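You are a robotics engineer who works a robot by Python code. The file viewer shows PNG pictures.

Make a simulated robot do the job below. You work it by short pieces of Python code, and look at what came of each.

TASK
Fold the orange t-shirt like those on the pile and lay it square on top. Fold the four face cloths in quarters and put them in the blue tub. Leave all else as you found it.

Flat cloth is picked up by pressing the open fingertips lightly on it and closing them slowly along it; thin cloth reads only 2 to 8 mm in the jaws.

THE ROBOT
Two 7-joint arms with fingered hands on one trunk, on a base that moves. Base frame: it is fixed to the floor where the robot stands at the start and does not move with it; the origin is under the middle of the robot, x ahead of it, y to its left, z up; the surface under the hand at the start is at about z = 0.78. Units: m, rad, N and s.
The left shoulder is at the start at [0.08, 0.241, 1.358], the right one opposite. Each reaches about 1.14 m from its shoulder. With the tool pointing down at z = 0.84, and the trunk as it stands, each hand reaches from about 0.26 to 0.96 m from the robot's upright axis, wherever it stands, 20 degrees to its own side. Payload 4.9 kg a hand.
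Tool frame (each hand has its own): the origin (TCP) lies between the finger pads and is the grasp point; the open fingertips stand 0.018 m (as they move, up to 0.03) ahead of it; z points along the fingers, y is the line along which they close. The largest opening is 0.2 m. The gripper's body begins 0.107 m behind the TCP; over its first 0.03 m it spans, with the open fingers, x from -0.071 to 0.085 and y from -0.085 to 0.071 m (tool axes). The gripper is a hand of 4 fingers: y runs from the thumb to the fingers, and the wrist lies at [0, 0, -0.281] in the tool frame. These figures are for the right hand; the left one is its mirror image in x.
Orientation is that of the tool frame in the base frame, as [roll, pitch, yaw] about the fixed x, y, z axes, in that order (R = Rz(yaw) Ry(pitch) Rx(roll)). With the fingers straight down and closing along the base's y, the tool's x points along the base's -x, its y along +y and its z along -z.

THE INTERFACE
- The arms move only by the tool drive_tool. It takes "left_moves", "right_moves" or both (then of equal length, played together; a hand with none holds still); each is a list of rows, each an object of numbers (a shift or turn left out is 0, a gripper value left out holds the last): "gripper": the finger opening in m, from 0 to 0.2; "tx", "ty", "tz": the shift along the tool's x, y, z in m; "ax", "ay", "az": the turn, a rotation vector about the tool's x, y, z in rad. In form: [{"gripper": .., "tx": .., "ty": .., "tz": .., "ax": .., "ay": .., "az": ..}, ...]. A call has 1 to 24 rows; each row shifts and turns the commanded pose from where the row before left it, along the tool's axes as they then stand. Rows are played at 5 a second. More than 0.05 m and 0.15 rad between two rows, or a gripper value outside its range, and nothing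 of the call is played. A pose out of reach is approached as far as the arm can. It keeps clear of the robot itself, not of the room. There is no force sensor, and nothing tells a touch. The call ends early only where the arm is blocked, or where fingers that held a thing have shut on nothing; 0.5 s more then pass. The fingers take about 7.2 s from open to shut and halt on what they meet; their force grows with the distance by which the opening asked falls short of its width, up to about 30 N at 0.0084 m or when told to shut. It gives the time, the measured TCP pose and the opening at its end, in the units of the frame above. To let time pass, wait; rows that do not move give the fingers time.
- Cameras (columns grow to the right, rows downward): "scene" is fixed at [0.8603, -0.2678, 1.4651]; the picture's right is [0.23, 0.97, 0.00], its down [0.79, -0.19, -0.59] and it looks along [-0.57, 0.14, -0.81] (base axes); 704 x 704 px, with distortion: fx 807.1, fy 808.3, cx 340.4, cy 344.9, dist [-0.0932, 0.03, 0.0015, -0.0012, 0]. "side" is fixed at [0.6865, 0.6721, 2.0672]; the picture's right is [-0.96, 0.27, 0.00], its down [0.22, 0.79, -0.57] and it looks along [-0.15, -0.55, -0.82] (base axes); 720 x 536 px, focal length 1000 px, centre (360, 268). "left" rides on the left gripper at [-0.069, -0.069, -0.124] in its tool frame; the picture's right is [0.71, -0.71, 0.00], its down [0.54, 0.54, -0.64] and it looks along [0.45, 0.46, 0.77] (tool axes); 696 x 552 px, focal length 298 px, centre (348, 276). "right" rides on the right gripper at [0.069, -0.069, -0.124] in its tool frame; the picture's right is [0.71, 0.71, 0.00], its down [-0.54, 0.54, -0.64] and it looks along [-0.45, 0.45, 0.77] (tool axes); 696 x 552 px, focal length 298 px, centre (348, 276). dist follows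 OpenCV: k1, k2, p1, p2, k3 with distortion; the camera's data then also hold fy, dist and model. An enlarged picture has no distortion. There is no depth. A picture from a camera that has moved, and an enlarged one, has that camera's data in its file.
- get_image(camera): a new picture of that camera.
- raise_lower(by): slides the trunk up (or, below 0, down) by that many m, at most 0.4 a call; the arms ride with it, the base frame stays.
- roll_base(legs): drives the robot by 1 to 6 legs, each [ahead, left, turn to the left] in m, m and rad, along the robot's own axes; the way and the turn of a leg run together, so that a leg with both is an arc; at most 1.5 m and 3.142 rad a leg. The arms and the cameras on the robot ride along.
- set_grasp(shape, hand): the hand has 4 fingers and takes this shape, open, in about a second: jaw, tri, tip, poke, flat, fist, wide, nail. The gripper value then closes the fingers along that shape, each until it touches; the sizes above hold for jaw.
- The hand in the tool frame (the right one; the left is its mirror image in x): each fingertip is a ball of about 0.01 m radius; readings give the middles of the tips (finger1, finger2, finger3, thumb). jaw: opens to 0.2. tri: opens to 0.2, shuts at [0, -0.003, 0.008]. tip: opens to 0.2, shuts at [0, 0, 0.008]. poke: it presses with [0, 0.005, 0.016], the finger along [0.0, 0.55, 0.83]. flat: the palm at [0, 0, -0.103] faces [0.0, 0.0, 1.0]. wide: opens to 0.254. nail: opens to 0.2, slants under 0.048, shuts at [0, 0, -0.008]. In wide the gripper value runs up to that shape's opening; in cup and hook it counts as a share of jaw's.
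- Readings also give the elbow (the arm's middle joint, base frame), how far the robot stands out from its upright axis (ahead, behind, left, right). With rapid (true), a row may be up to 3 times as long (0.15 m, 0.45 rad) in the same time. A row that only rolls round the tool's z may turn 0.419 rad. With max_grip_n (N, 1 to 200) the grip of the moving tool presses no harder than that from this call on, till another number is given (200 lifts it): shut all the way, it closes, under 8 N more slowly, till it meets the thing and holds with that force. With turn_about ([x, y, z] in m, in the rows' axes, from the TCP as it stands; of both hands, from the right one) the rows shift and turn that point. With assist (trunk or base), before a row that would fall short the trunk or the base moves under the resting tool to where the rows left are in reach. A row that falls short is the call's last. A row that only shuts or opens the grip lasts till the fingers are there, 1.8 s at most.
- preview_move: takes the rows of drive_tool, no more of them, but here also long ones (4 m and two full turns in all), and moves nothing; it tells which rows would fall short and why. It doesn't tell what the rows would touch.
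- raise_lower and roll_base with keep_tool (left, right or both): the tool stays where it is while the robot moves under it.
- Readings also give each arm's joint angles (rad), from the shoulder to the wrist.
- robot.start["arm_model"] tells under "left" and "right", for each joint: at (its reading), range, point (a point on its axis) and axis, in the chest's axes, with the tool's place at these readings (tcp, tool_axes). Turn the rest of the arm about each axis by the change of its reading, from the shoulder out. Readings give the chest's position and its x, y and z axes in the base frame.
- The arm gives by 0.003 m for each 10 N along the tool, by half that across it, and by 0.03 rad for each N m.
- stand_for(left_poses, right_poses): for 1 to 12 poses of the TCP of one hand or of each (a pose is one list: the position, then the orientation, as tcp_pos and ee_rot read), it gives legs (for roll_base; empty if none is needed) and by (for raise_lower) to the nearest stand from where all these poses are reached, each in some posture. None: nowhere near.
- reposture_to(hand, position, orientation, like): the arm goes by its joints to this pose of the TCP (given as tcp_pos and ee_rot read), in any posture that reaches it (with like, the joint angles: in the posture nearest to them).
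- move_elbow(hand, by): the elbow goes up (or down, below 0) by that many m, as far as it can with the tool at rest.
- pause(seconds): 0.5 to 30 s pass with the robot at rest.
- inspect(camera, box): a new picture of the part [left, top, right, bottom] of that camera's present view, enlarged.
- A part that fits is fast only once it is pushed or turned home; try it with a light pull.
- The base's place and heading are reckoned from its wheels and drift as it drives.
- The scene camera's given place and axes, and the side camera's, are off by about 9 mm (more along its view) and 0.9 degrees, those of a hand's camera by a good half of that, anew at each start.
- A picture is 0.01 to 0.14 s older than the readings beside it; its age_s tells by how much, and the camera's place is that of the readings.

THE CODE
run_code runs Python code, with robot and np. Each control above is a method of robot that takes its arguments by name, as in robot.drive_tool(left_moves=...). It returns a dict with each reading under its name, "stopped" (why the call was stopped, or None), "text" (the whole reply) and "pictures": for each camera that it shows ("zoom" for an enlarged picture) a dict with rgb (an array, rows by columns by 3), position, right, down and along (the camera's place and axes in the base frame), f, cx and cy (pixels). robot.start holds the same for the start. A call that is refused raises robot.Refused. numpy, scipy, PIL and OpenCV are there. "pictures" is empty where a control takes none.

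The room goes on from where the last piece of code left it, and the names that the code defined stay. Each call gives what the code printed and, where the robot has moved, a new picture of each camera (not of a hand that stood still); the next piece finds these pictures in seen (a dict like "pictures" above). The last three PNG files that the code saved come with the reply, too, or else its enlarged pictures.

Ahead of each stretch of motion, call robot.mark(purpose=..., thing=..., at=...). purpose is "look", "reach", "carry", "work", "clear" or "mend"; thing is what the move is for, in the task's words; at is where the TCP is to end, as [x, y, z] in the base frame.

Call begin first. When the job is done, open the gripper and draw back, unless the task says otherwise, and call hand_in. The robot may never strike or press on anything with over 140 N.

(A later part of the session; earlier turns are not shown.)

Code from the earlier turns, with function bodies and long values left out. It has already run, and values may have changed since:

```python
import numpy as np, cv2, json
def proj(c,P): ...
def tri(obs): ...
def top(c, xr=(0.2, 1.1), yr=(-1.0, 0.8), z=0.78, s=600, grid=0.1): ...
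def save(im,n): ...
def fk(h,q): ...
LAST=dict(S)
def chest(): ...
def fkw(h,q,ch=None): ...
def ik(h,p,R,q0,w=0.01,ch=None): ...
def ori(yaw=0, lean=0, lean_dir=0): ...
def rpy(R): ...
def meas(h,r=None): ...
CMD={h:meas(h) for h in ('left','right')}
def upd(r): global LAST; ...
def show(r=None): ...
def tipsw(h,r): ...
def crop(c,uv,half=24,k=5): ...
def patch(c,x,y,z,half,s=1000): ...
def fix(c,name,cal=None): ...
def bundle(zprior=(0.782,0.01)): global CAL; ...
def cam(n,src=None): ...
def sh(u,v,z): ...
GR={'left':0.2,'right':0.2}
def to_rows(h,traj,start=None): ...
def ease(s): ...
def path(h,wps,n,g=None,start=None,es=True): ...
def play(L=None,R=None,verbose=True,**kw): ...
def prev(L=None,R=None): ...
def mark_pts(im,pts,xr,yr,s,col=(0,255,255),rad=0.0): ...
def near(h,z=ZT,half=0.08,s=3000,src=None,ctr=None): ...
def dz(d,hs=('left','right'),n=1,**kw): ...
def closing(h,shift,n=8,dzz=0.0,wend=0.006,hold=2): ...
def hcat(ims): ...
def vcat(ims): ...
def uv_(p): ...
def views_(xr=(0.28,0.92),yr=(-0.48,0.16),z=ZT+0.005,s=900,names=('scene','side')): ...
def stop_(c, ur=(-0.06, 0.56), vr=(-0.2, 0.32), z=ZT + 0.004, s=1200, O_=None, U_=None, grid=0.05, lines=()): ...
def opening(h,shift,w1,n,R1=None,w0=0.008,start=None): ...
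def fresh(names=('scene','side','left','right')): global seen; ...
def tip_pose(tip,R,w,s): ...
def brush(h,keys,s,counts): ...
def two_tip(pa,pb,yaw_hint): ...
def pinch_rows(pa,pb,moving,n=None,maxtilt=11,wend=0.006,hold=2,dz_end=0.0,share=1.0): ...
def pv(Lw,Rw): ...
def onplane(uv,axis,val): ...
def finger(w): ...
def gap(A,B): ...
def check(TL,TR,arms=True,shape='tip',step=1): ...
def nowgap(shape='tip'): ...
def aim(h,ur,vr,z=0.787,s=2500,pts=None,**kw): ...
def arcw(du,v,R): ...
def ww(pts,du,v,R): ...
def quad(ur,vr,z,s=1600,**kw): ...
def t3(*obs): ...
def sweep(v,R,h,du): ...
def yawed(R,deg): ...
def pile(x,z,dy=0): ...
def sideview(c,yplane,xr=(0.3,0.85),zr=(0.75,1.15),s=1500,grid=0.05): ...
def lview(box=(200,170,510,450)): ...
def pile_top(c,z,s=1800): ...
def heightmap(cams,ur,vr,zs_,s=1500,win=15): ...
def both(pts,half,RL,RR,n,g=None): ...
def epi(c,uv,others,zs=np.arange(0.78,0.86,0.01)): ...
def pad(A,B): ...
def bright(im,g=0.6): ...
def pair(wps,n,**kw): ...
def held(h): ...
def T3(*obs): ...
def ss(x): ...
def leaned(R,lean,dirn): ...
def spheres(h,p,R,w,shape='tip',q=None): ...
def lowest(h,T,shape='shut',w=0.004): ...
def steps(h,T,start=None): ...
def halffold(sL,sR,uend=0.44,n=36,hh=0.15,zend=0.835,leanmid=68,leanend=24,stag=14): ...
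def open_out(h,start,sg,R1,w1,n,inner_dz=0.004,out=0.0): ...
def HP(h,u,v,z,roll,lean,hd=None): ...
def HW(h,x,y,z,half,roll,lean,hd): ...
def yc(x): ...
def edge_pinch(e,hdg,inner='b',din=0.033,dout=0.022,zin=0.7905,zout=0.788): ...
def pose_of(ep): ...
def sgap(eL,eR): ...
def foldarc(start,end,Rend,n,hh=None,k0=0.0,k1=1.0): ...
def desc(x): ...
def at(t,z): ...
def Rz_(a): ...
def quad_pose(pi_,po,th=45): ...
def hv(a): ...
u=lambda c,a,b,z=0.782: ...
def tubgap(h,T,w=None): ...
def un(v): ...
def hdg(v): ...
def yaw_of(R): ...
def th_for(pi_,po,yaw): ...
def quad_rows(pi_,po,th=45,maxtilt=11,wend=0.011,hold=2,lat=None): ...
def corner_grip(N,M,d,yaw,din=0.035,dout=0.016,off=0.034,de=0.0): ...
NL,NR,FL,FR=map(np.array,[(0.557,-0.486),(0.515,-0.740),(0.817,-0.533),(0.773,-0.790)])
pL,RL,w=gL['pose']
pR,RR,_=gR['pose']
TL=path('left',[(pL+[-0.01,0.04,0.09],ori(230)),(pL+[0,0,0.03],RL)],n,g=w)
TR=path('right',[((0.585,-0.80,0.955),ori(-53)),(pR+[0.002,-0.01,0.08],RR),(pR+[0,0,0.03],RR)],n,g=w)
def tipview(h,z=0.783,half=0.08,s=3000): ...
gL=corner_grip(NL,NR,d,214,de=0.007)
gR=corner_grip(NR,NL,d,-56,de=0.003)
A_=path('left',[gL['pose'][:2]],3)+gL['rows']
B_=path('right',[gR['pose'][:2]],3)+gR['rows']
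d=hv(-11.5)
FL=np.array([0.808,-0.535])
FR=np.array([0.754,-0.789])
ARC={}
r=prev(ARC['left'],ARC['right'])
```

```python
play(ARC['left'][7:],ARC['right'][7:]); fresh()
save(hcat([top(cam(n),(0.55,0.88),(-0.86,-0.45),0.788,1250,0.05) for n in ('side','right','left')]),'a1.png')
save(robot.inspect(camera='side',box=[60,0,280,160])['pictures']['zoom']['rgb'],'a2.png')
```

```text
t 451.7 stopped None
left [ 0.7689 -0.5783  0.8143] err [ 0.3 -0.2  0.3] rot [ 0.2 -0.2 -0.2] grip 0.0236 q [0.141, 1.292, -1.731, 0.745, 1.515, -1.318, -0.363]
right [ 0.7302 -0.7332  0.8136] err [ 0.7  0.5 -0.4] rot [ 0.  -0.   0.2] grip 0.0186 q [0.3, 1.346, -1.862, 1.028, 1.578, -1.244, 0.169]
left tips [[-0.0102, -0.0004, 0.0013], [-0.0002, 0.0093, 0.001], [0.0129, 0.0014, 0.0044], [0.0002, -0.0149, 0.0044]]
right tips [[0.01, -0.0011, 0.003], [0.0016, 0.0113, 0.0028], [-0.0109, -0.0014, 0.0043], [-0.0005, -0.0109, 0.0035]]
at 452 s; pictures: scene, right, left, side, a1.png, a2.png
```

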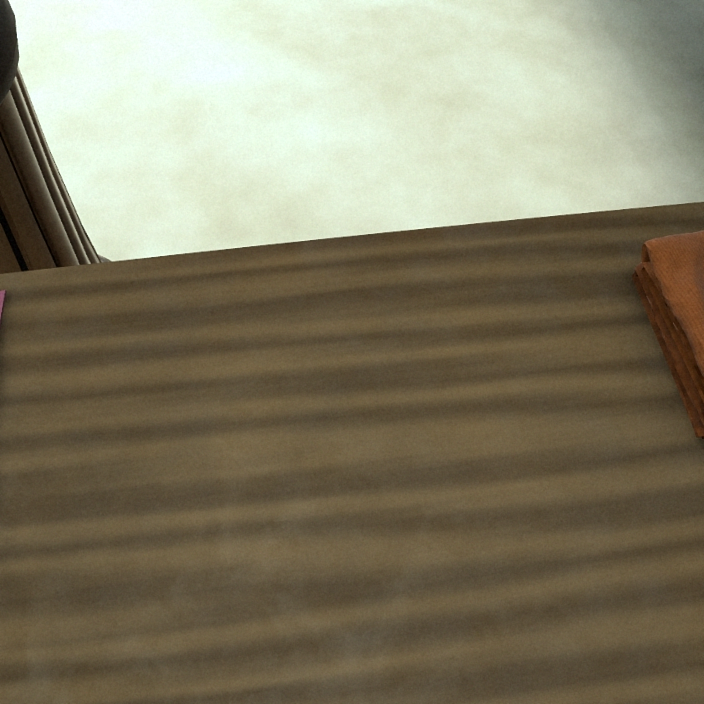

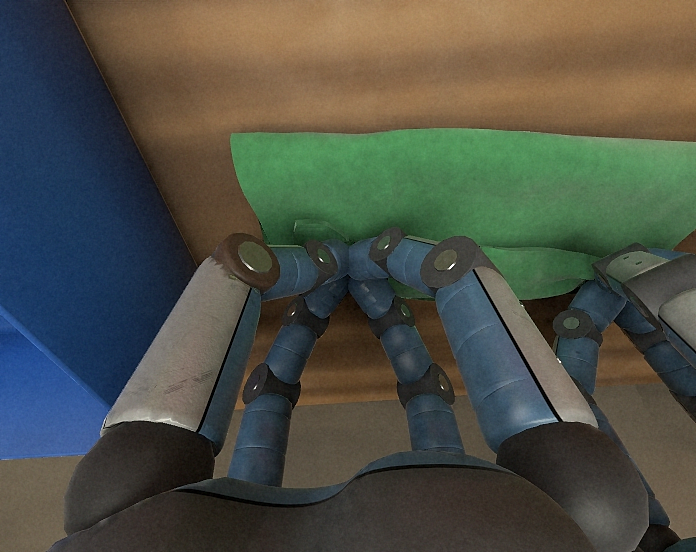

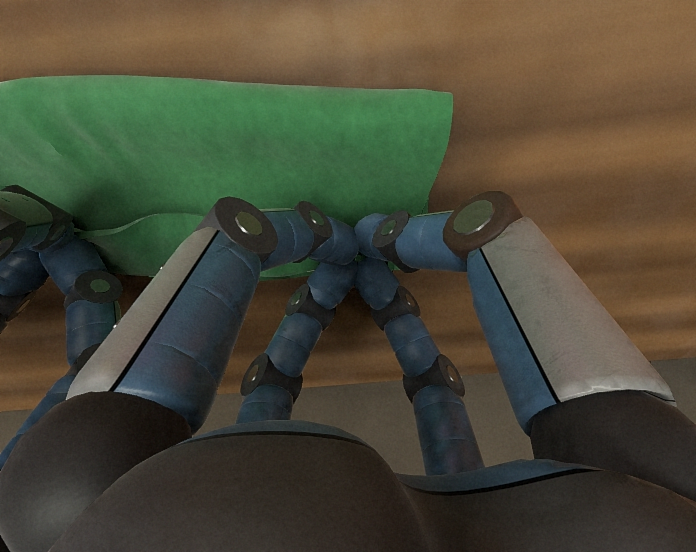

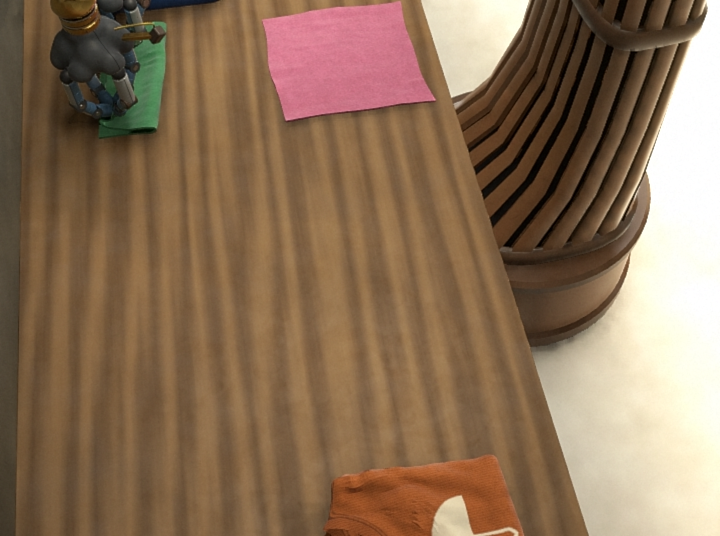

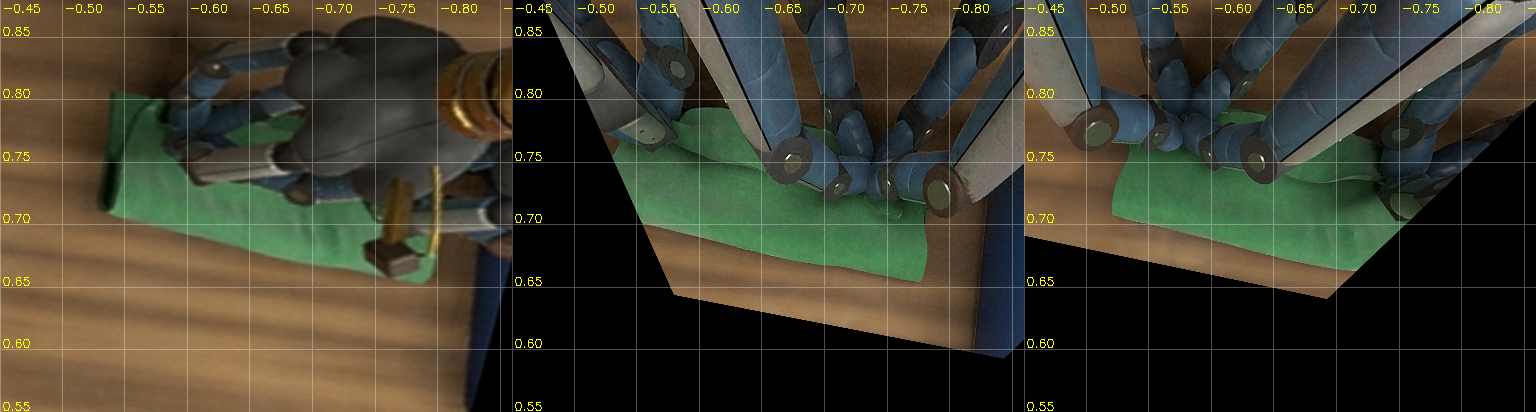

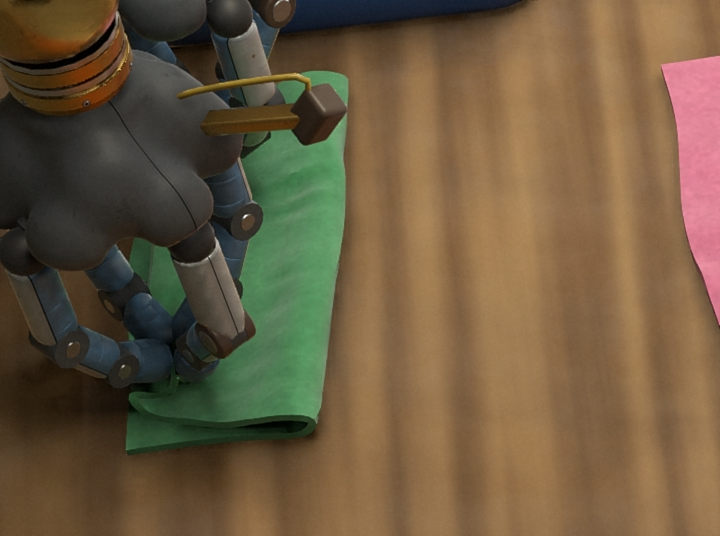

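```python
def duo(M,z,head,sp,lean=0,skew=0.0):
    dd=hv(head); l=hv(head+90); out={}
    for h,s,y0 in (('left',1,225),('right',-1,-45)):
        out[h]=(np.r_[np.array(M)+s*sp/2*l+s*skew/2*dd,z],leaned(ori(y0+head),lean,head+180))
    return out
def duopath(keys,n,es=True,g=None,start=None):
    return [path(h,[k[h] for k in keys],n,es=es,g=g,start=start and start[h]) for h in ('left','right')]
SP=float(np.linalg.norm((CMD['left'][0]-CMD['right'][0])[:2])); print(SP)
A_,B_=duopath([duo((0.70,-0.645),0.905,-11,SP+0.001),duo((0.645,-0.615),0.99,-8,SP+0.002),duo((0.585,-0.59),1.045,-5,SP+0.003)],16)
print(steps('left',A_),min(tubgap('right',B_))); g=check(A_,B_,shape='jaw',step=3); r=prev(A_,B_)
if 'every row' in r['text'] and g>10:
    robot.mark(purpose='mend',thing='green face cloth',at=A_[-1][0].round(3).tolist())
    play(A_,B_); fresh()
    save(robot.inspect(camera='side',box=[100,0,320,160])['pictures']['zoom']['rgb'],'a2.png')
    save(hcat([robot.inspect(camera=h,box=[120,60,570,400])['pictures']['zoom']['rgb'] for h in ('left','right')]),'a1.png')
```

```text
0.160372767501187
(np.float64(0.025), np.float64(0.015)) 40
gaps mm [19, 19, 20, 21, 21, 21] q {'left': array([ 0.6912,  1.5825, -1.6448,  1.843 ,  1.5603, -1.4969,  0.2739]), 'right': array([ 0.4785,  1.6717, -1.7244,  1.797 ,  1.6347, -1.3973,  0.6127])}
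every row is in reach
left fingertips at the last pose, as now bent (base frame): [[0.584, -0.515, 1.044], [0.599, -0.515, 1.044], [0.603, -0.501, 1.041], [0.583, -0.497, 1.04]]
right fingertips at the last pose, as now bent (base frame): [[0.571, -0.664, 1.042], [0.585, -0.662, 1.042], [0.583, -0.681, 1.041], [0.569, -0.678, 1.041]]
t 455.3 stopped None
left [ 0.5918 -0.5083  1.0455] err [-0.3  0.3  0.5] rot [ 0.   0.  -0.1] grip 0.0236 q [0.695, 1.606, -1.669, 1.85, 1.574, -1.466, 0.274]
right [ 0.5779 -0.6702  1.0453] err [0.  1.2 0.3] rot [ 0.2  0.1 -0.1] grip 0.0183 q [0.473, 1.686, -1.742, 1.798, 1.646, -1.375, 0.618]
left tips [[-0.0103, -0.0027, 0.001], [-0.0002, 0.0093, 0.001], [0.0134, 0.0026, 0.0041], [0.0002, -0.0149, 0.0044]]
right tips [[0.0101, -0.0013, 0.0021], [0.0003, 0.0098, 0.0031], [-0.0109, -0.0014, 0.0043], [-0.0005, -0.0109, 0.0035]]
at 457 s; pictures: scene, right, left, side, a2.png, a1.png
```

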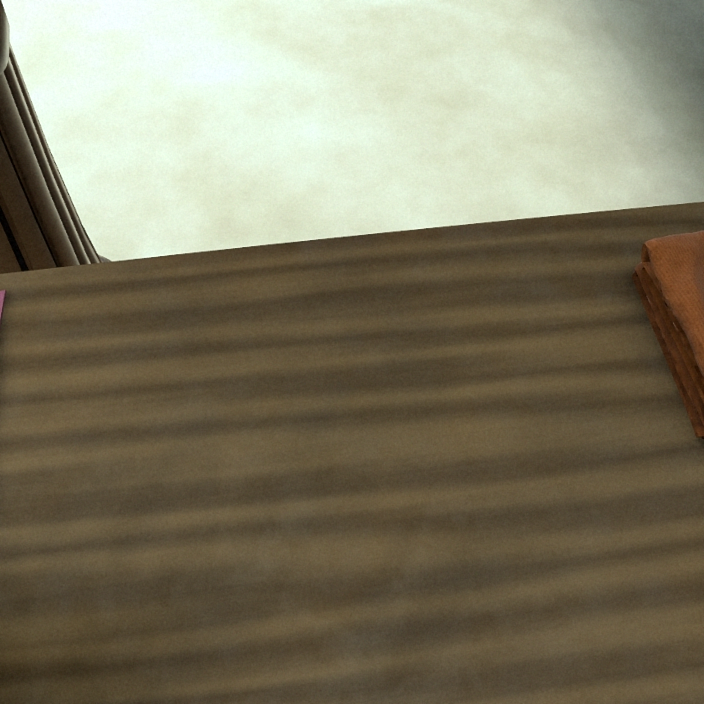

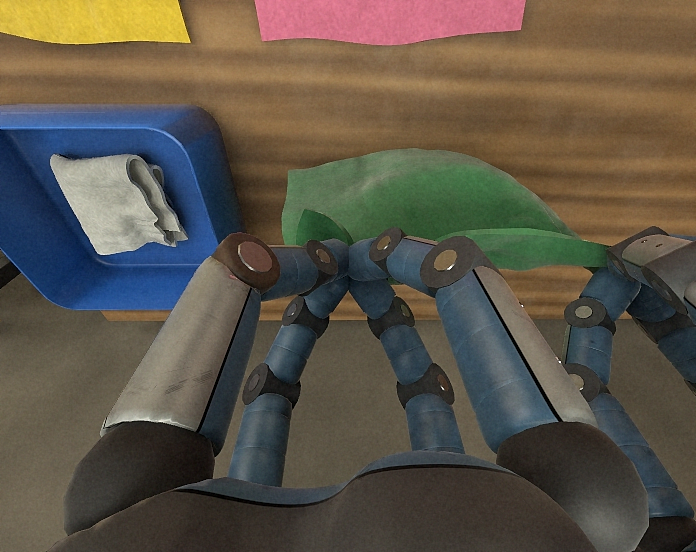

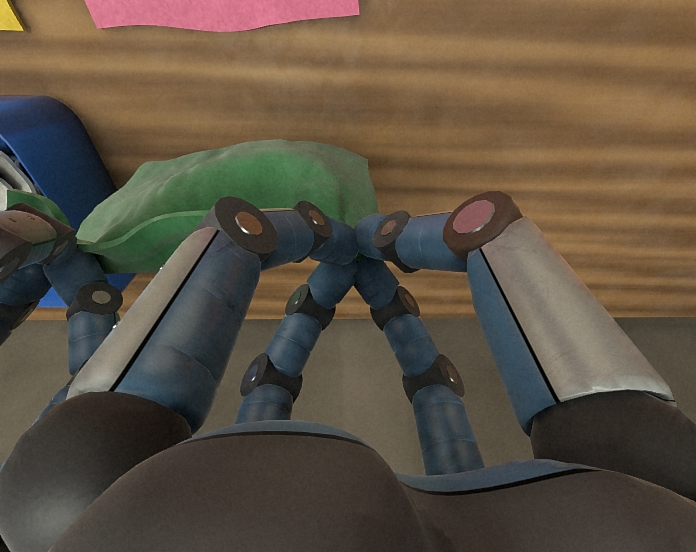

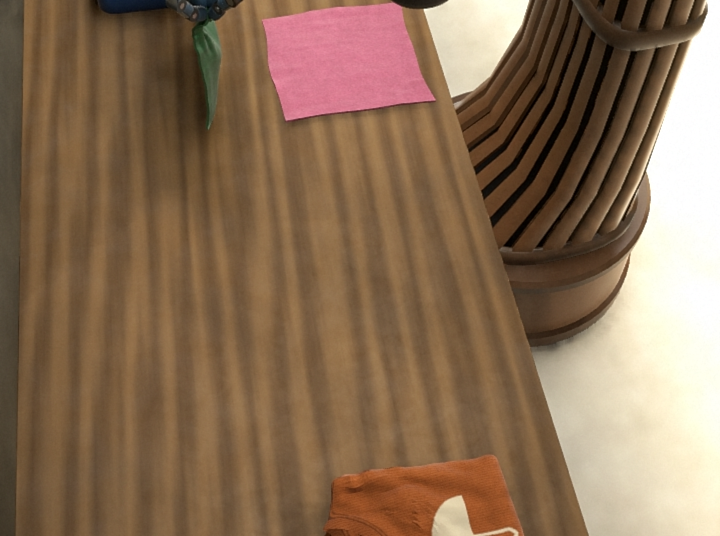

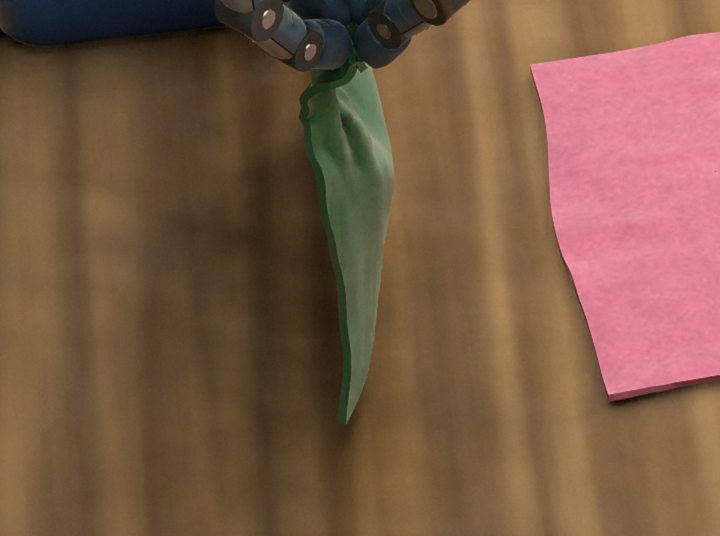

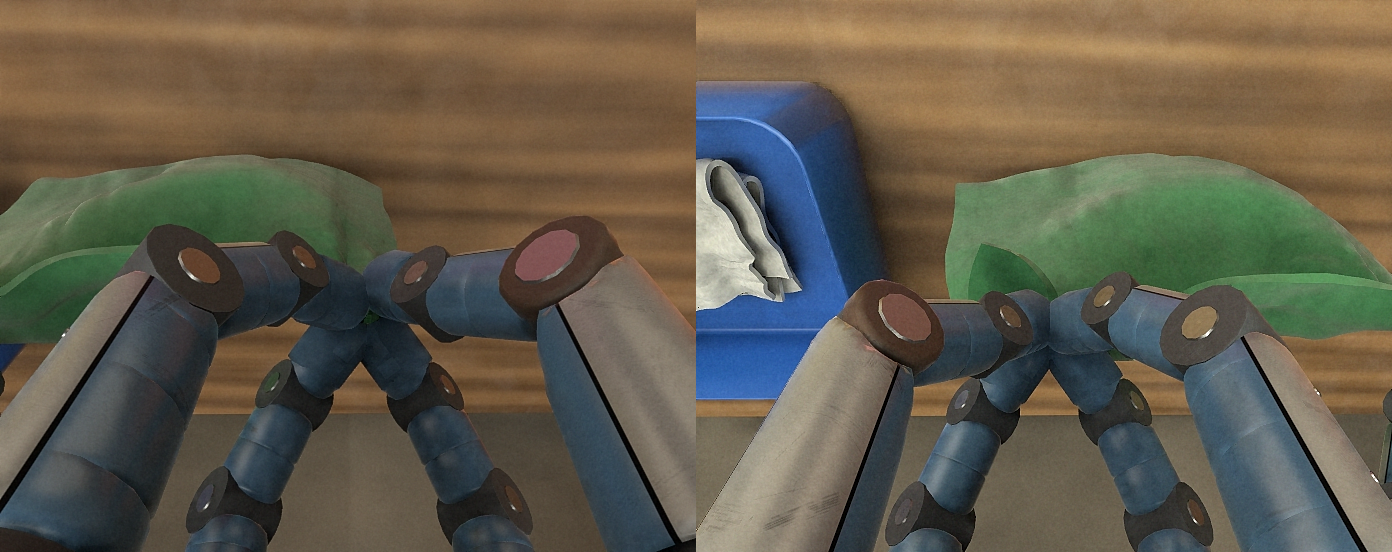

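```python
import copy
def camS(src=None,pic=None):
    c=fix(pic,'side') if pic is not None else cam('side',src); c=dict(c); c['position']=c['position']+np.array([0.0,0.011,0]); return c
cL=cam('left'); cR=cam('right'); cS=camS()
a=T3((cS,(205.5+3.5,129)),(cL,(368,158)))
b=T3((cR,(289,170)),(cL,(146,162)))
print(proj(cR,a))
```

```text
[ 0.6244 -0.4901  0.7989] uv [0.6244 0.4901] [array([0., 0.]), array([-0. ,  0.1])]
[ 0.5947 -0.7379  0.8352] uv [0.5947 0.7379] [array([ 0. , -0.3]), array([0. , 0.3])]
[494.2596 165.4651]
at 457 s; pictures: none, as the robot has not moved
```

```python
def duo2(M,zl,zr,head,sp,skew=0.0,lean=0):
    k=duo(M,zl,head,sp,lean,skew); k['right'][0][2]=zr; return k
sp=SP+0.001
keys=[duo2((0.612,-0.595),1.030,1.010,-5,sp),duo2((0.69,-0.602),0.958,0.936,-5,sp),duo2((0.752,-0.607),0.895,0.873,-5,sp)]
A_,B_=duopath(keys,15)
st={'left':A_[-1][:2],'right':B_[-1][:2]}
A2,B2=duopath([duo2((0.722,-0.604),0.886,0.864,-5,sp,-0.004),duo2((0.69,-0.602),0.868,0.851,-5,sp,-0.012)],6,start=st)
A_+=A2; B_+=B2
print(steps('left',A_),min(tubgap('right',B_))); g=check(A_,B_,shape='jaw',step=3); r=prev(A_,B_)
if 'every row' in r['text'] and g>10:
    robot.mark(purpose='work',thing='green face cloth',at=[0.64,-0.52,0.806])
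    play(A_,B_); fresh()
    save(robot.inspect(camera='side',box=[80,0,300,160])['pictures']['zoom']['rgb'],'a2.png')
    save(hcat([top(c_,(0.52,0.85),(-0.82,-0.41),0.783,1250,0.05) for c_ in (camS(),cam('right'),cam('left'))]),'a1.png')
```

```text
(np.float64(0.02), np.float64(0.0)) 93
gaps mm [21, 20, 20, 19, 19, 20, 20, 21] q {'left': array([ 0.494 ,  1.3877, -1.8162,  1.3763,  1.4309, -1.2985,  0.0465]), 'right': array([ 0.3221,  1.4211, -1.8984,  1.2884,  1.5127, -1.2143,  0.3089])}
every row is in reach
left fingertips at the last pose, as now bent (base frame): [[0.683, -0.526, 0.867], [0.698, -0.528, 0.867], [0.703, -0.515, 0.864], [0.682, -0.51, 0.863]]
right fingertips at the last pose, as now bent (base frame): [[0.682, -0.675, 0.849], [0.696, -0.675, 0.848], [0.695, -0.692, 0.847], [0.681, -0.689, 0.847]]
t 461.7 stopped None
left [ 0.6911 -0.5208  0.8683] err [0.  0.3 0.3] rot [ 0.  -0.1 -0. ] grip 0.0236 q [0.504, 1.386, -1.81, 1.393, 1.422, -1.304, 0.052]
right [ 0.6895 -0.6821  0.8511] err [0.6 0.8 0.1] rot [ 0.2  0.1 -0.1] grip 0.0183 q [0.318, 1.433, -1.908, 1.293, 1.527, -1.208, 0.314]
left tips [[-0.0103, -0.0027, 0.001], [-0.0002, 0.0093, 0.001], [0.0134, 0.0026, 0.0041], [0.0002, -0.0149, 0.0044]]
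right tips [[0.0101, -0.0013, 0.0021], [0.0003, 0.0098, 0.0031], [-0.0109, -0.0014, 0.0043], [-0.0005, -0.0109, 0.0035]]
at 462 s; pictures: scene, right, left, side, a2.png, a1.png
```

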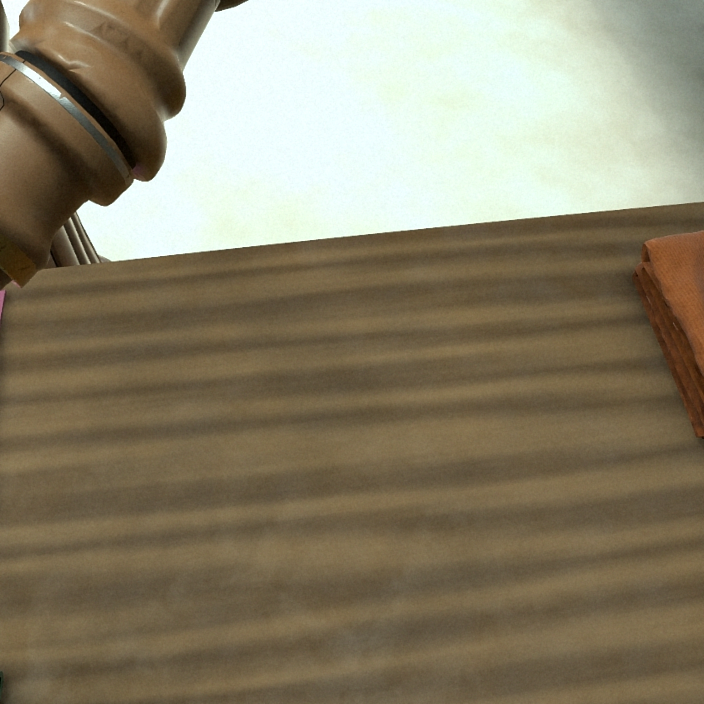

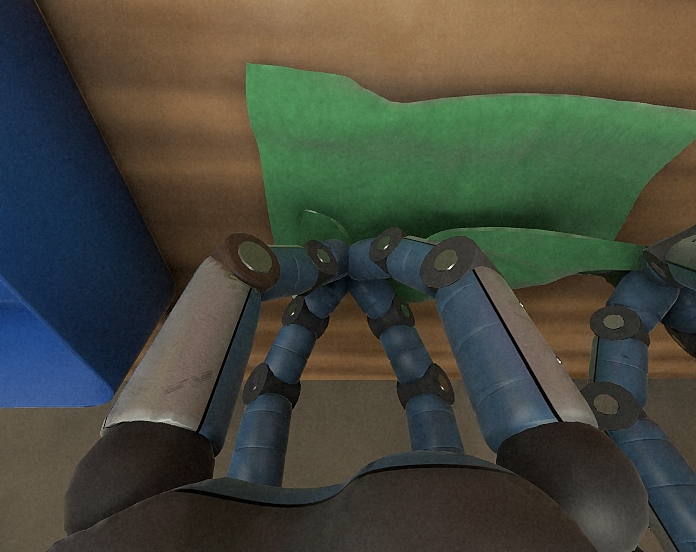

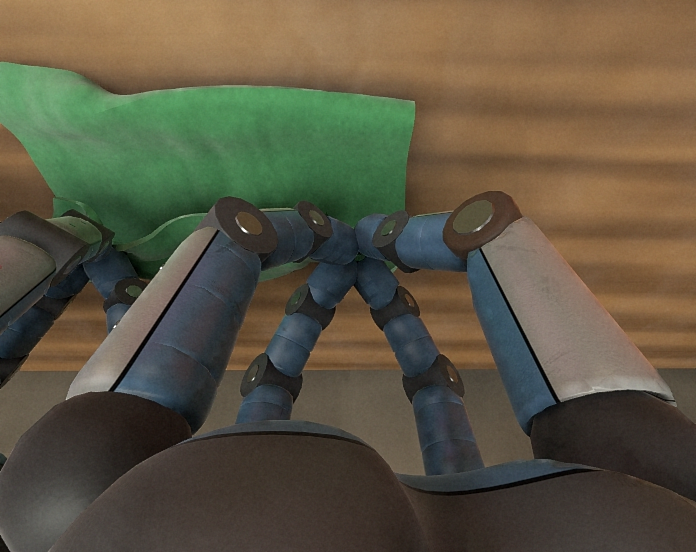

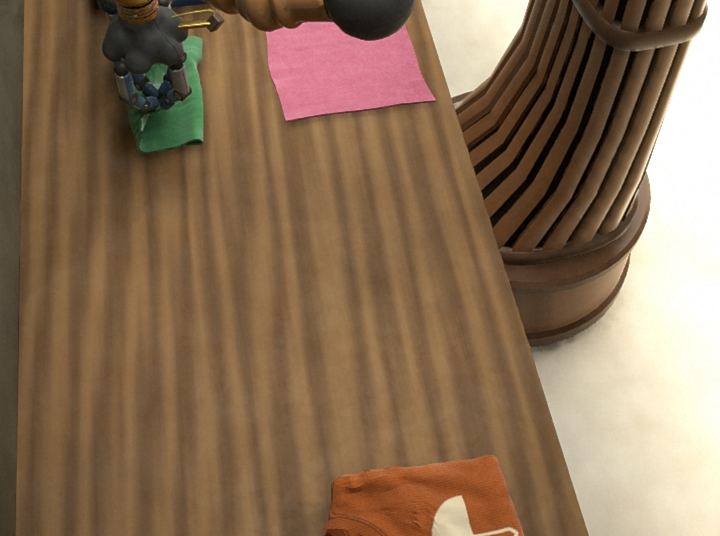

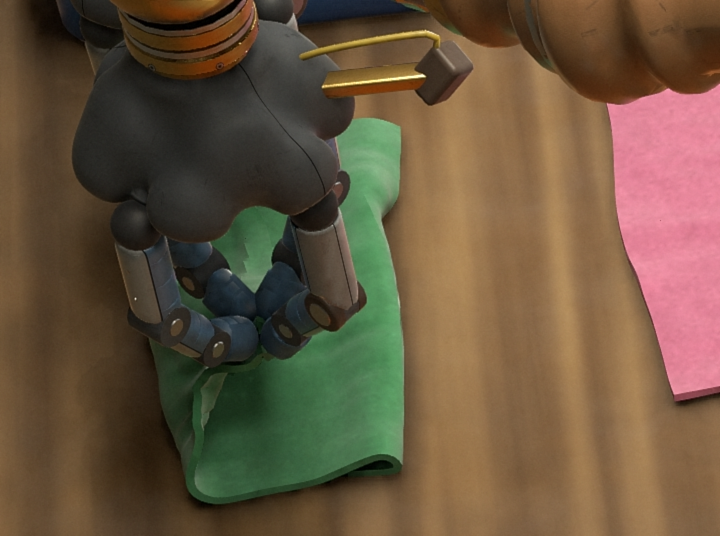

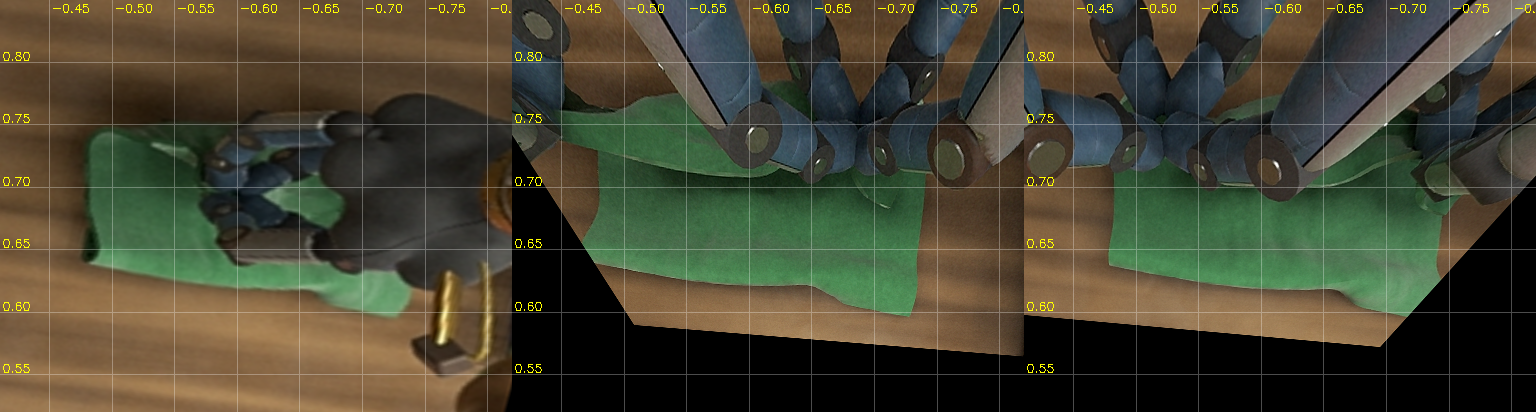

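```python
def duo3(M,zl,zr,head,sp,skew=0.0,toe=0.0,lean=0):
    k=duo2(M,zl,zr,head,sp,skew,lean)
    return {'left':(k['left'][0],Rz_(toe)@k['left'][1]),'right':(k['right'][0],Rz_(-toe)@k['right'][1])}
sp=SP+0.005
A_,B_=duopath([duo3((0.64,-0.596),0.97,0.95,-5,sp-0.002,toe=8),duo3((0.52,-0.58),1.052,1.031,-5,sp,toe=25)],15)
print(steps('left',A_)); g=check(A_,B_,shape='jaw',step=3); r=prev(A_,B_)
if 'every row' in r['text'] and g>10:
    robot.mark(purpose='mend',thing='green face cloth',at=A_[-1][0].round(3).tolist())
    play(A_,B_); fresh()
    save(robot.inspect(camera='side',box=[150,0,370,160])['pictures']['zoom']['rgb'],'a2.png')
```

```text
(np.float64(0.021), np.float64(0.045))
gaps mm [21, 21, 23, 23, 23, 24] q {'left': array([ 0.7779,  1.6078, -1.6473,  2.0418,  1.5676, -1.487 ,  0.8211]), 'right': array([ 0.4897,  1.7   , -1.7677,  1.9691,  1.6145, -1.3381,  1.2054])}
every row is in reach
left fingertips at the last pose, as now bent (base frame): [[0.522, -0.506, 1.051], [0.536, -0.501, 1.051], [0.535, -0.487, 1.048], [0.514, -0.492, 1.047]]
right fingertips at the last pose, as now bent (base frame): [[0.51, -0.653, 1.029], [0.523, -0.659, 1.028], [0.514, -0.673, 1.027], [0.503, -0.665, 1.027]]
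!! clock: 465.4
left_tcp_pos: [0.5274, -0.4978, 1.0521]
left_ee_rot: [-3.136, -0.002, 1.133]
left_grip_width: 0.0232
left_shape: jaw
left_fingertips: [[-0.0103, -0.0027, 0.001], [0.0003, 0.0086, 0.0014], [0.0134, 0.0026, 0.0041], [0.0002, -0.0149, 0.0044]]
left_joint angles: [0.78, 1.611, -1.653, 2.044, 1.571, -1.484, 0.819]
left_elbow: [0.3589, -0.121, 1.371]
right_tcp_pos: [0.5136, -0.6617, 1.0308]
right_ee_rot: [3.14, 0.002, 1.834]
right_grip_width: 0.0
right_shape: jaw
right_fingertips: [[0.0135, -0.0001, 0.0083], [0.0003, 0.0122, 0.0098], [-0.0133, -0.0002, 0.0096], [-0.0003, -0.0107, 0.0107]]
right_joint angles: [0.487, 1.684, -1.758, 1.969, 1.599, -1.356, 1.211]
right_elbow: [0.43, -1.059, 1.399]
left joints allow a turn about the tool's z of: [3.665, -2.094]
right joints allow a turn about the tool's z of: [1.745, -4.189]
trunk travel left (down, up): [-0.374, 0.466]
robot x, y, heading: [-0.0645, -0.6483, 0.008]
stands out: [0.66, 0.3, 0.6, 0.49]
chest position: [-0.0618, -0.6487, 1.357]
chest axes: [[1.0, 0.0054, -0.0026], [-0.0054, 1.0, -0.0002], [0.0026, 0.0002, 1.0]]
stopped in row 15 (right hand): the held thing left the tool; the commanded pose is now the measured one
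t 465.4 stopped stopped in row 15 (right hand): the held thing left the tool; the commanded pose is now the measured one
left [ 0.5274 -0.4978  1.0521] err [ 0.2 -0.2  0.1] rot [ 0.2  0.2 -0.1] grip 0.0232 q [0.78, 1.611, -1.653, 2.044, 1.571, -1.484, 0.819]
right [ 0.5136 -0.6617  1.0308] err [ 0.8  0.7 -0.2] rot [-0.1 -0.1  0.1] grip 0.0 q [0.487, 1.684, -1.758, 1.969, 1.599, -1.356, 1.211]
Traceback (most recent call last):
  File "code194", line 9, in <module>
    play(A_,B_); fresh()
    ~~~~^^^^^^^
  File "code14", line 41, in play
    print('!!',r['text']); show(); raise RuntimeError('stopped')
                                   ^^^^^^^^^^^^^^^^^^^^^^^^^^^^^
RuntimeError: stopped
at 466 s; pictures: scene, right, left, side
```

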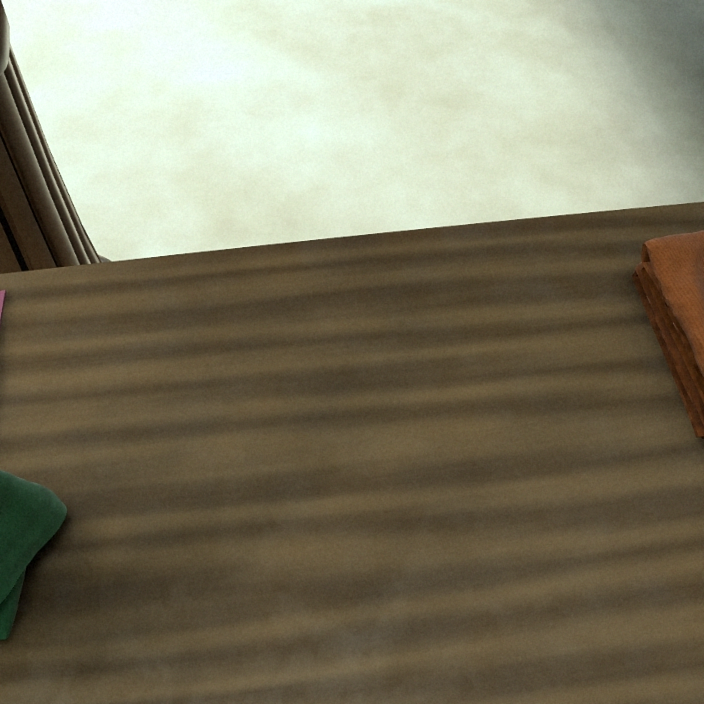

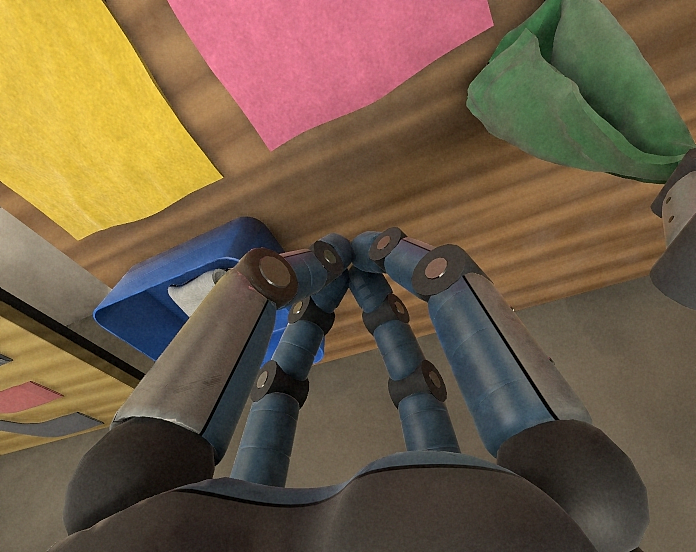

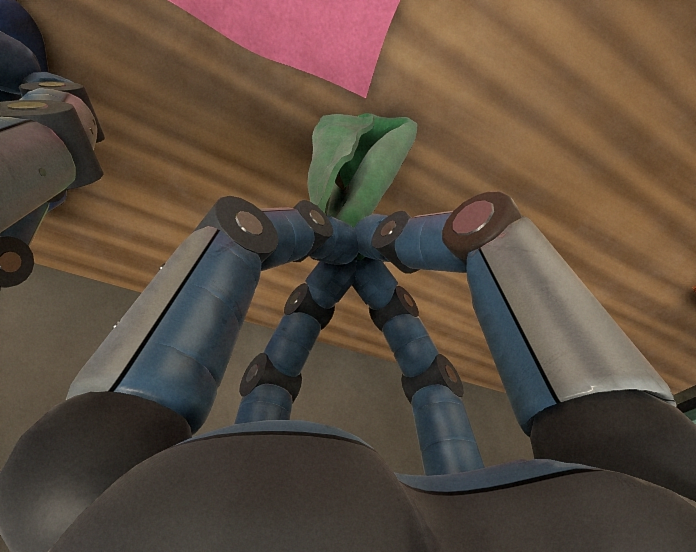

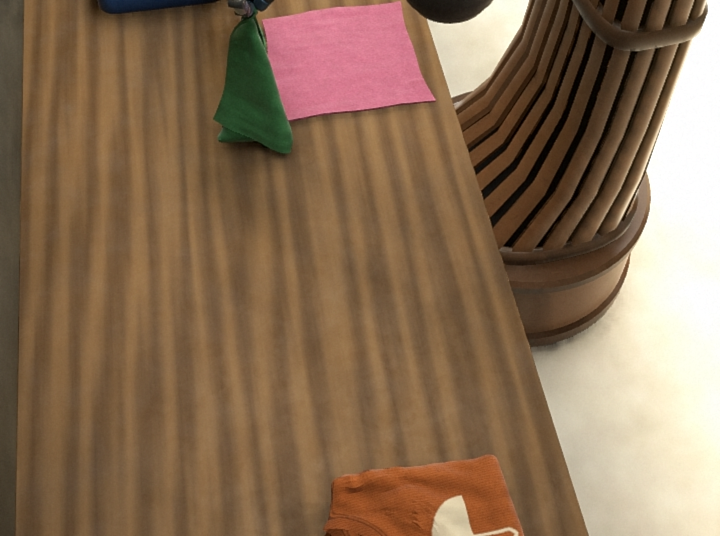

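```python
for h in ('left','right'): CMD[h]=meas(h)
fresh()
zS=robot.inspect(camera='side',box=[160,0,360,170])['pictures']['zoom']
zL=robot.inspect(camera='left',box=[270,90,450,240])['pictures']['zoom']
zR=robot.inspect(camera='right',box=[440,0,696,200])['pictures']['zoom']
zC=robot.inspect(camera='scene',box=[0,440,220,660])['pictures']['zoom']
save(hcat([zS['rgb'],zC['rgb']]),'a1.png'); save(hcat([zL['rgb'],zR['rgb']]),'a2.png')
```

```text
at 470 s; pictures: a1.png, a2.png
```

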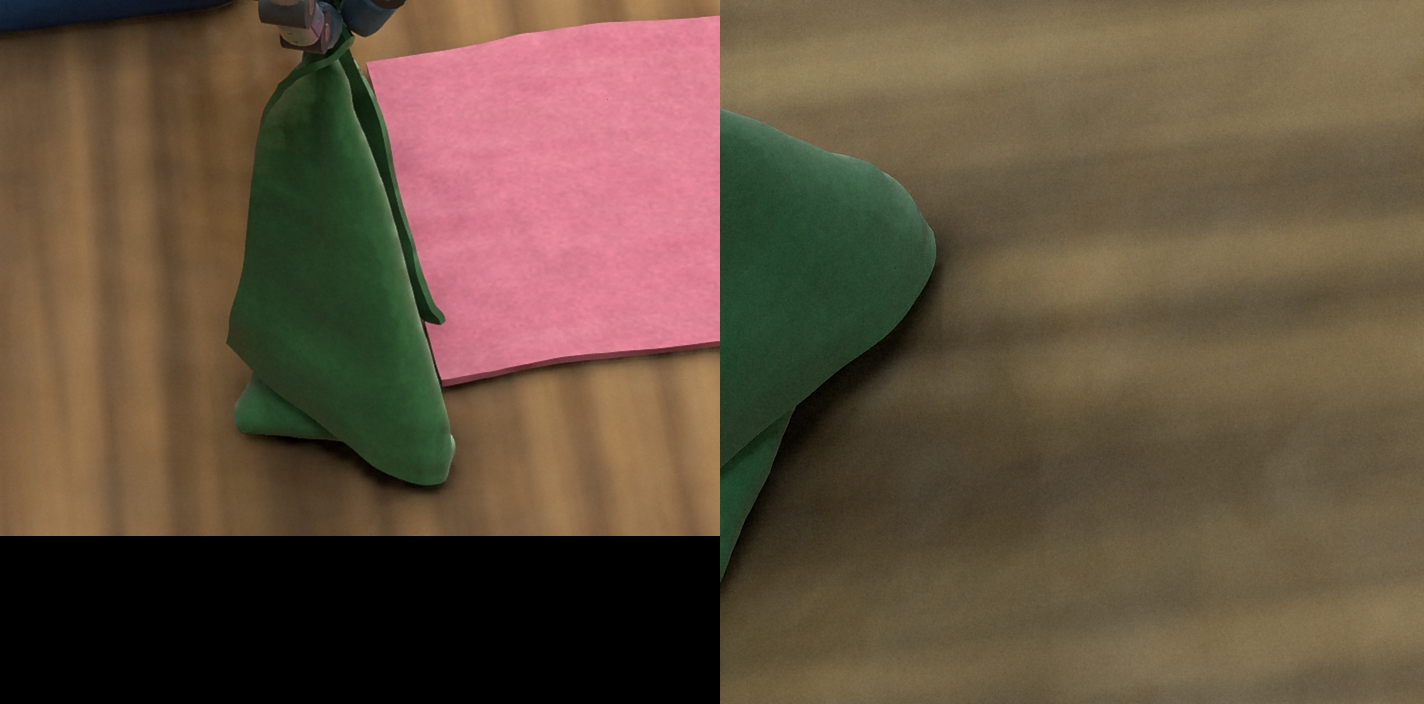

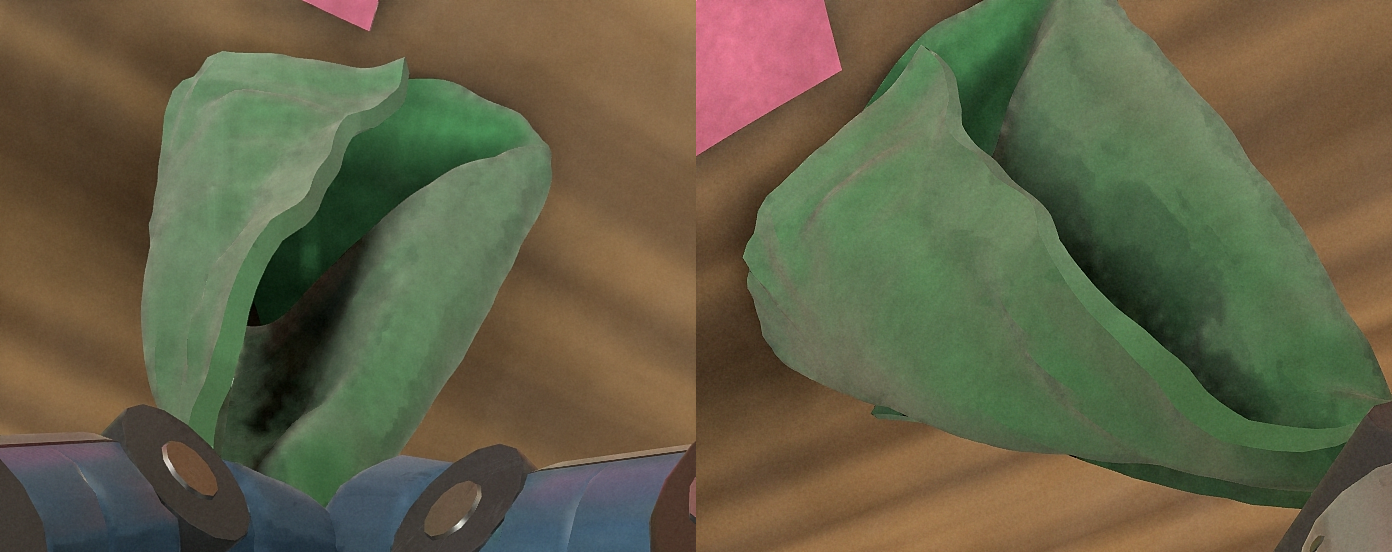

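```python
TL=path('left',[((0.585,-0.425,1.02),ori(232)),((0.64,-0.335,0.93),ori(215)),((0.655,-0.245,0.835),ori(205))],16)
print(steps('left',TL)); g=check(TL,None,shape='jaw',step=3); r=prev(TL,None)
if 'every row' in r['text'] and g>10:
    robot.mark(purpose='mend',thing='green face cloth',at=TL[-1][0].round(3).tolist())
    play(TL,None); fresh()
    save(hcat([top(c_,(0.45,0.85),(-0.65,-0.2),0.786,1150,0.05) for c_ in (camS(),cam('right'),cam('left'))]),'a1.png')
    save(robot.inspect(camera='side',box=[100,70,330,260])['pictures']['zoom']['rgb'],'a2.png')
```

```text
(np.float64(0.031), np.float64(0.064))
gaps mm [32, 84, 152, 229, 289, 327] q {'left': array([ 0.9334,  1.3869, -1.8957,  1.4373,  1.4202, -1.2287, -0.5792]), 'right': array([ 0.4898,  1.6832, -1.7571,  1.9661,  1.6011, -1.3556,  1.2051])}
every row is in reach
left fingertips at the last pose, as now bent (base frame): [[0.645, -0.248, 0.834], [0.659, -0.253, 0.834], [0.668, -0.242, 0.831], [0.649, -0.232, 0.83]]
t 473.4 stopped None
left [ 0.6548 -0.2448  0.8344] err [-0.2  0.2 -0.6] rot [ 0.  -0.1 -0.2] grip 0.0223 q [0.939, 1.382, -1.892, 1.442, 1.412, -1.23, -0.583]
right [ 0.5133 -0.6612  1.031 ] err [-0.3  0.5  0.2] rot [0. 0. 0.] grip 0.0087 q [0.487, 1.684, -1.756, 1.969, 1.6, -1.356, 1.211]
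left tips [[-0.0089, -0.0023, 0.0013], [0.001, 0.0081, 0.0024], [0.0134, 0.0009, 0.0035], [0.0002, -0.0149, 0.0044]]
at 475 s; pictures: scene, right, left, side, a1.png, a2.png
```

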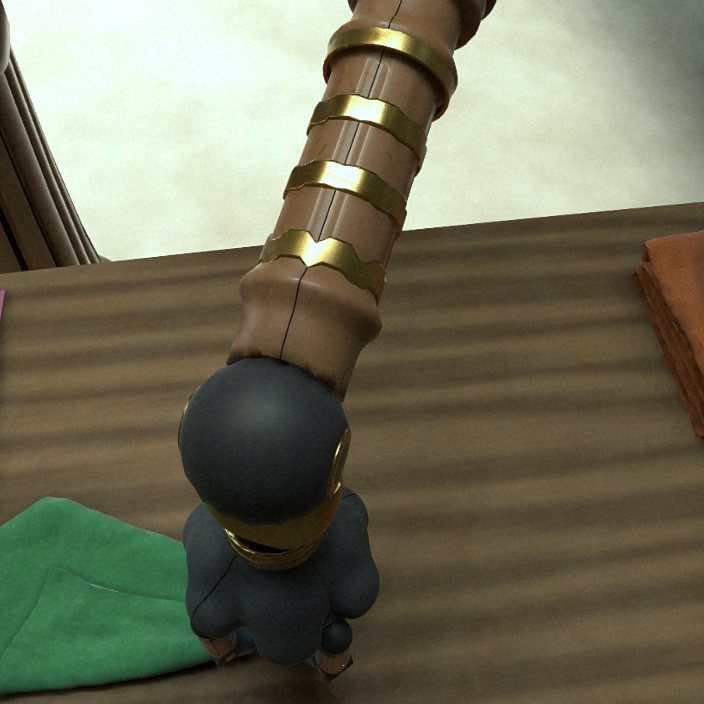

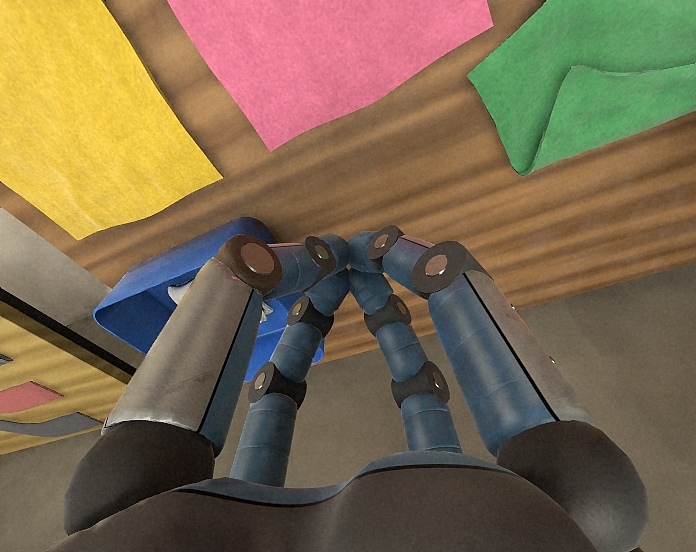

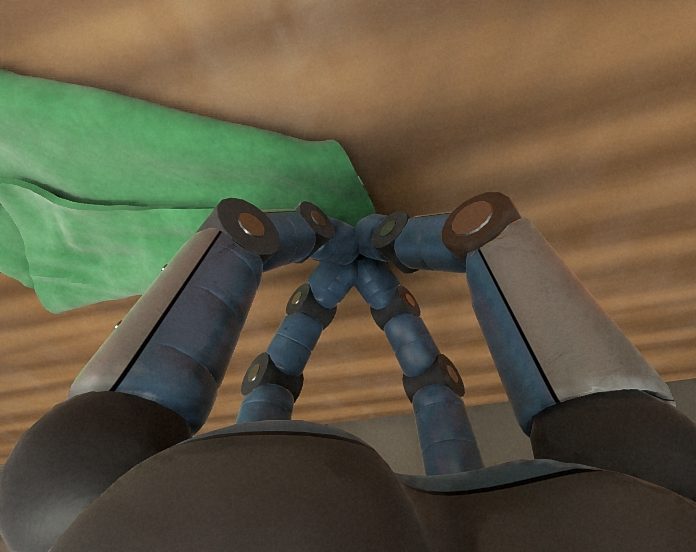

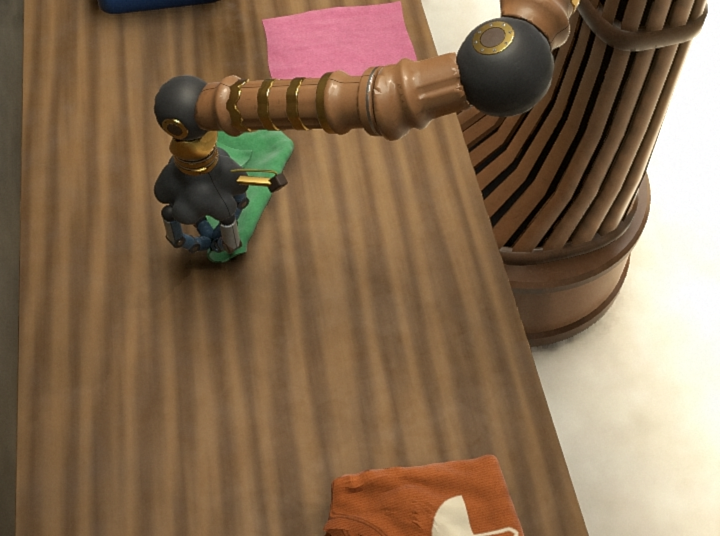

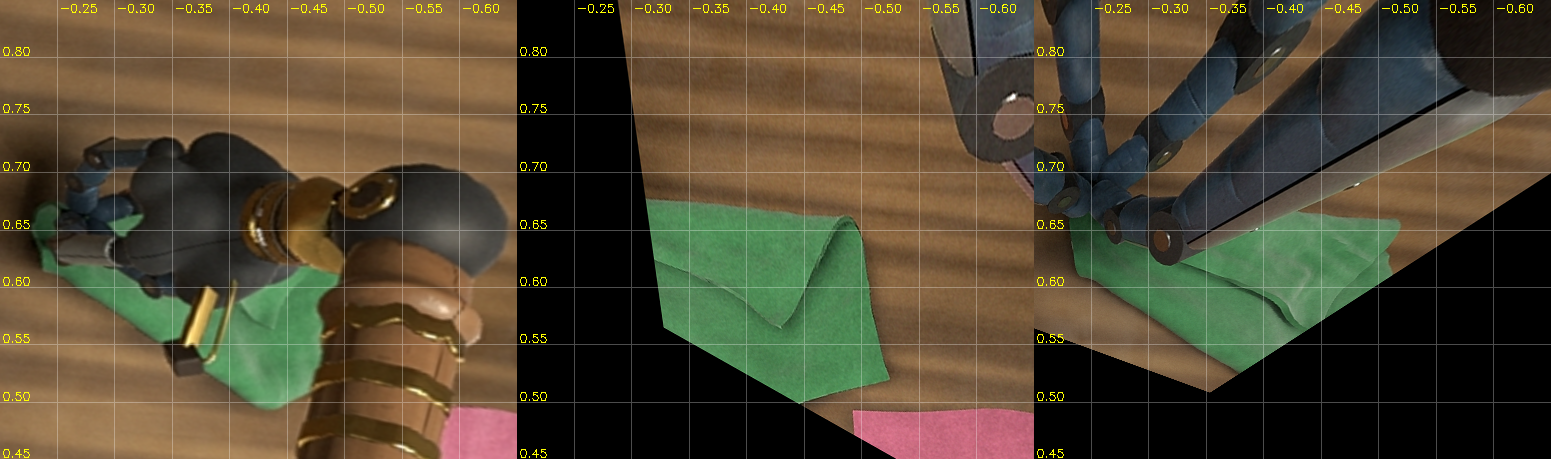

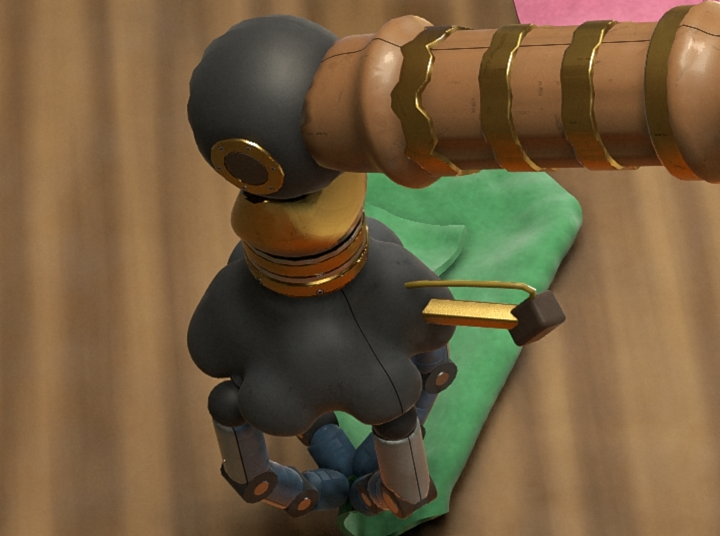

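```python
zS=robot.inspect(camera='side',box=[205,110,305,185])['pictures']['zoom']
zL=robot.inspect(camera='left',box=[0,120,200,320])['pictures']['zoom']
zR=robot.inspect(camera='right',box=[500,20,696,190])['pictures']['zoom']
zC=robot.inspect(camera='scene',box=[0,500,200,700])['pictures']['zoom']
save(hcat([zS['rgb'],zC['rgb']]),'a1.png'); save(hcat([zL['rgb'],zR['rgb']]),'a2.png')
print(zL['rgb'].shape,zR['rgb'].shape)
```

```text
(552, 696, 3) (552, 696, 3)
at 477 s; pictures: a1.png, a2.png
```

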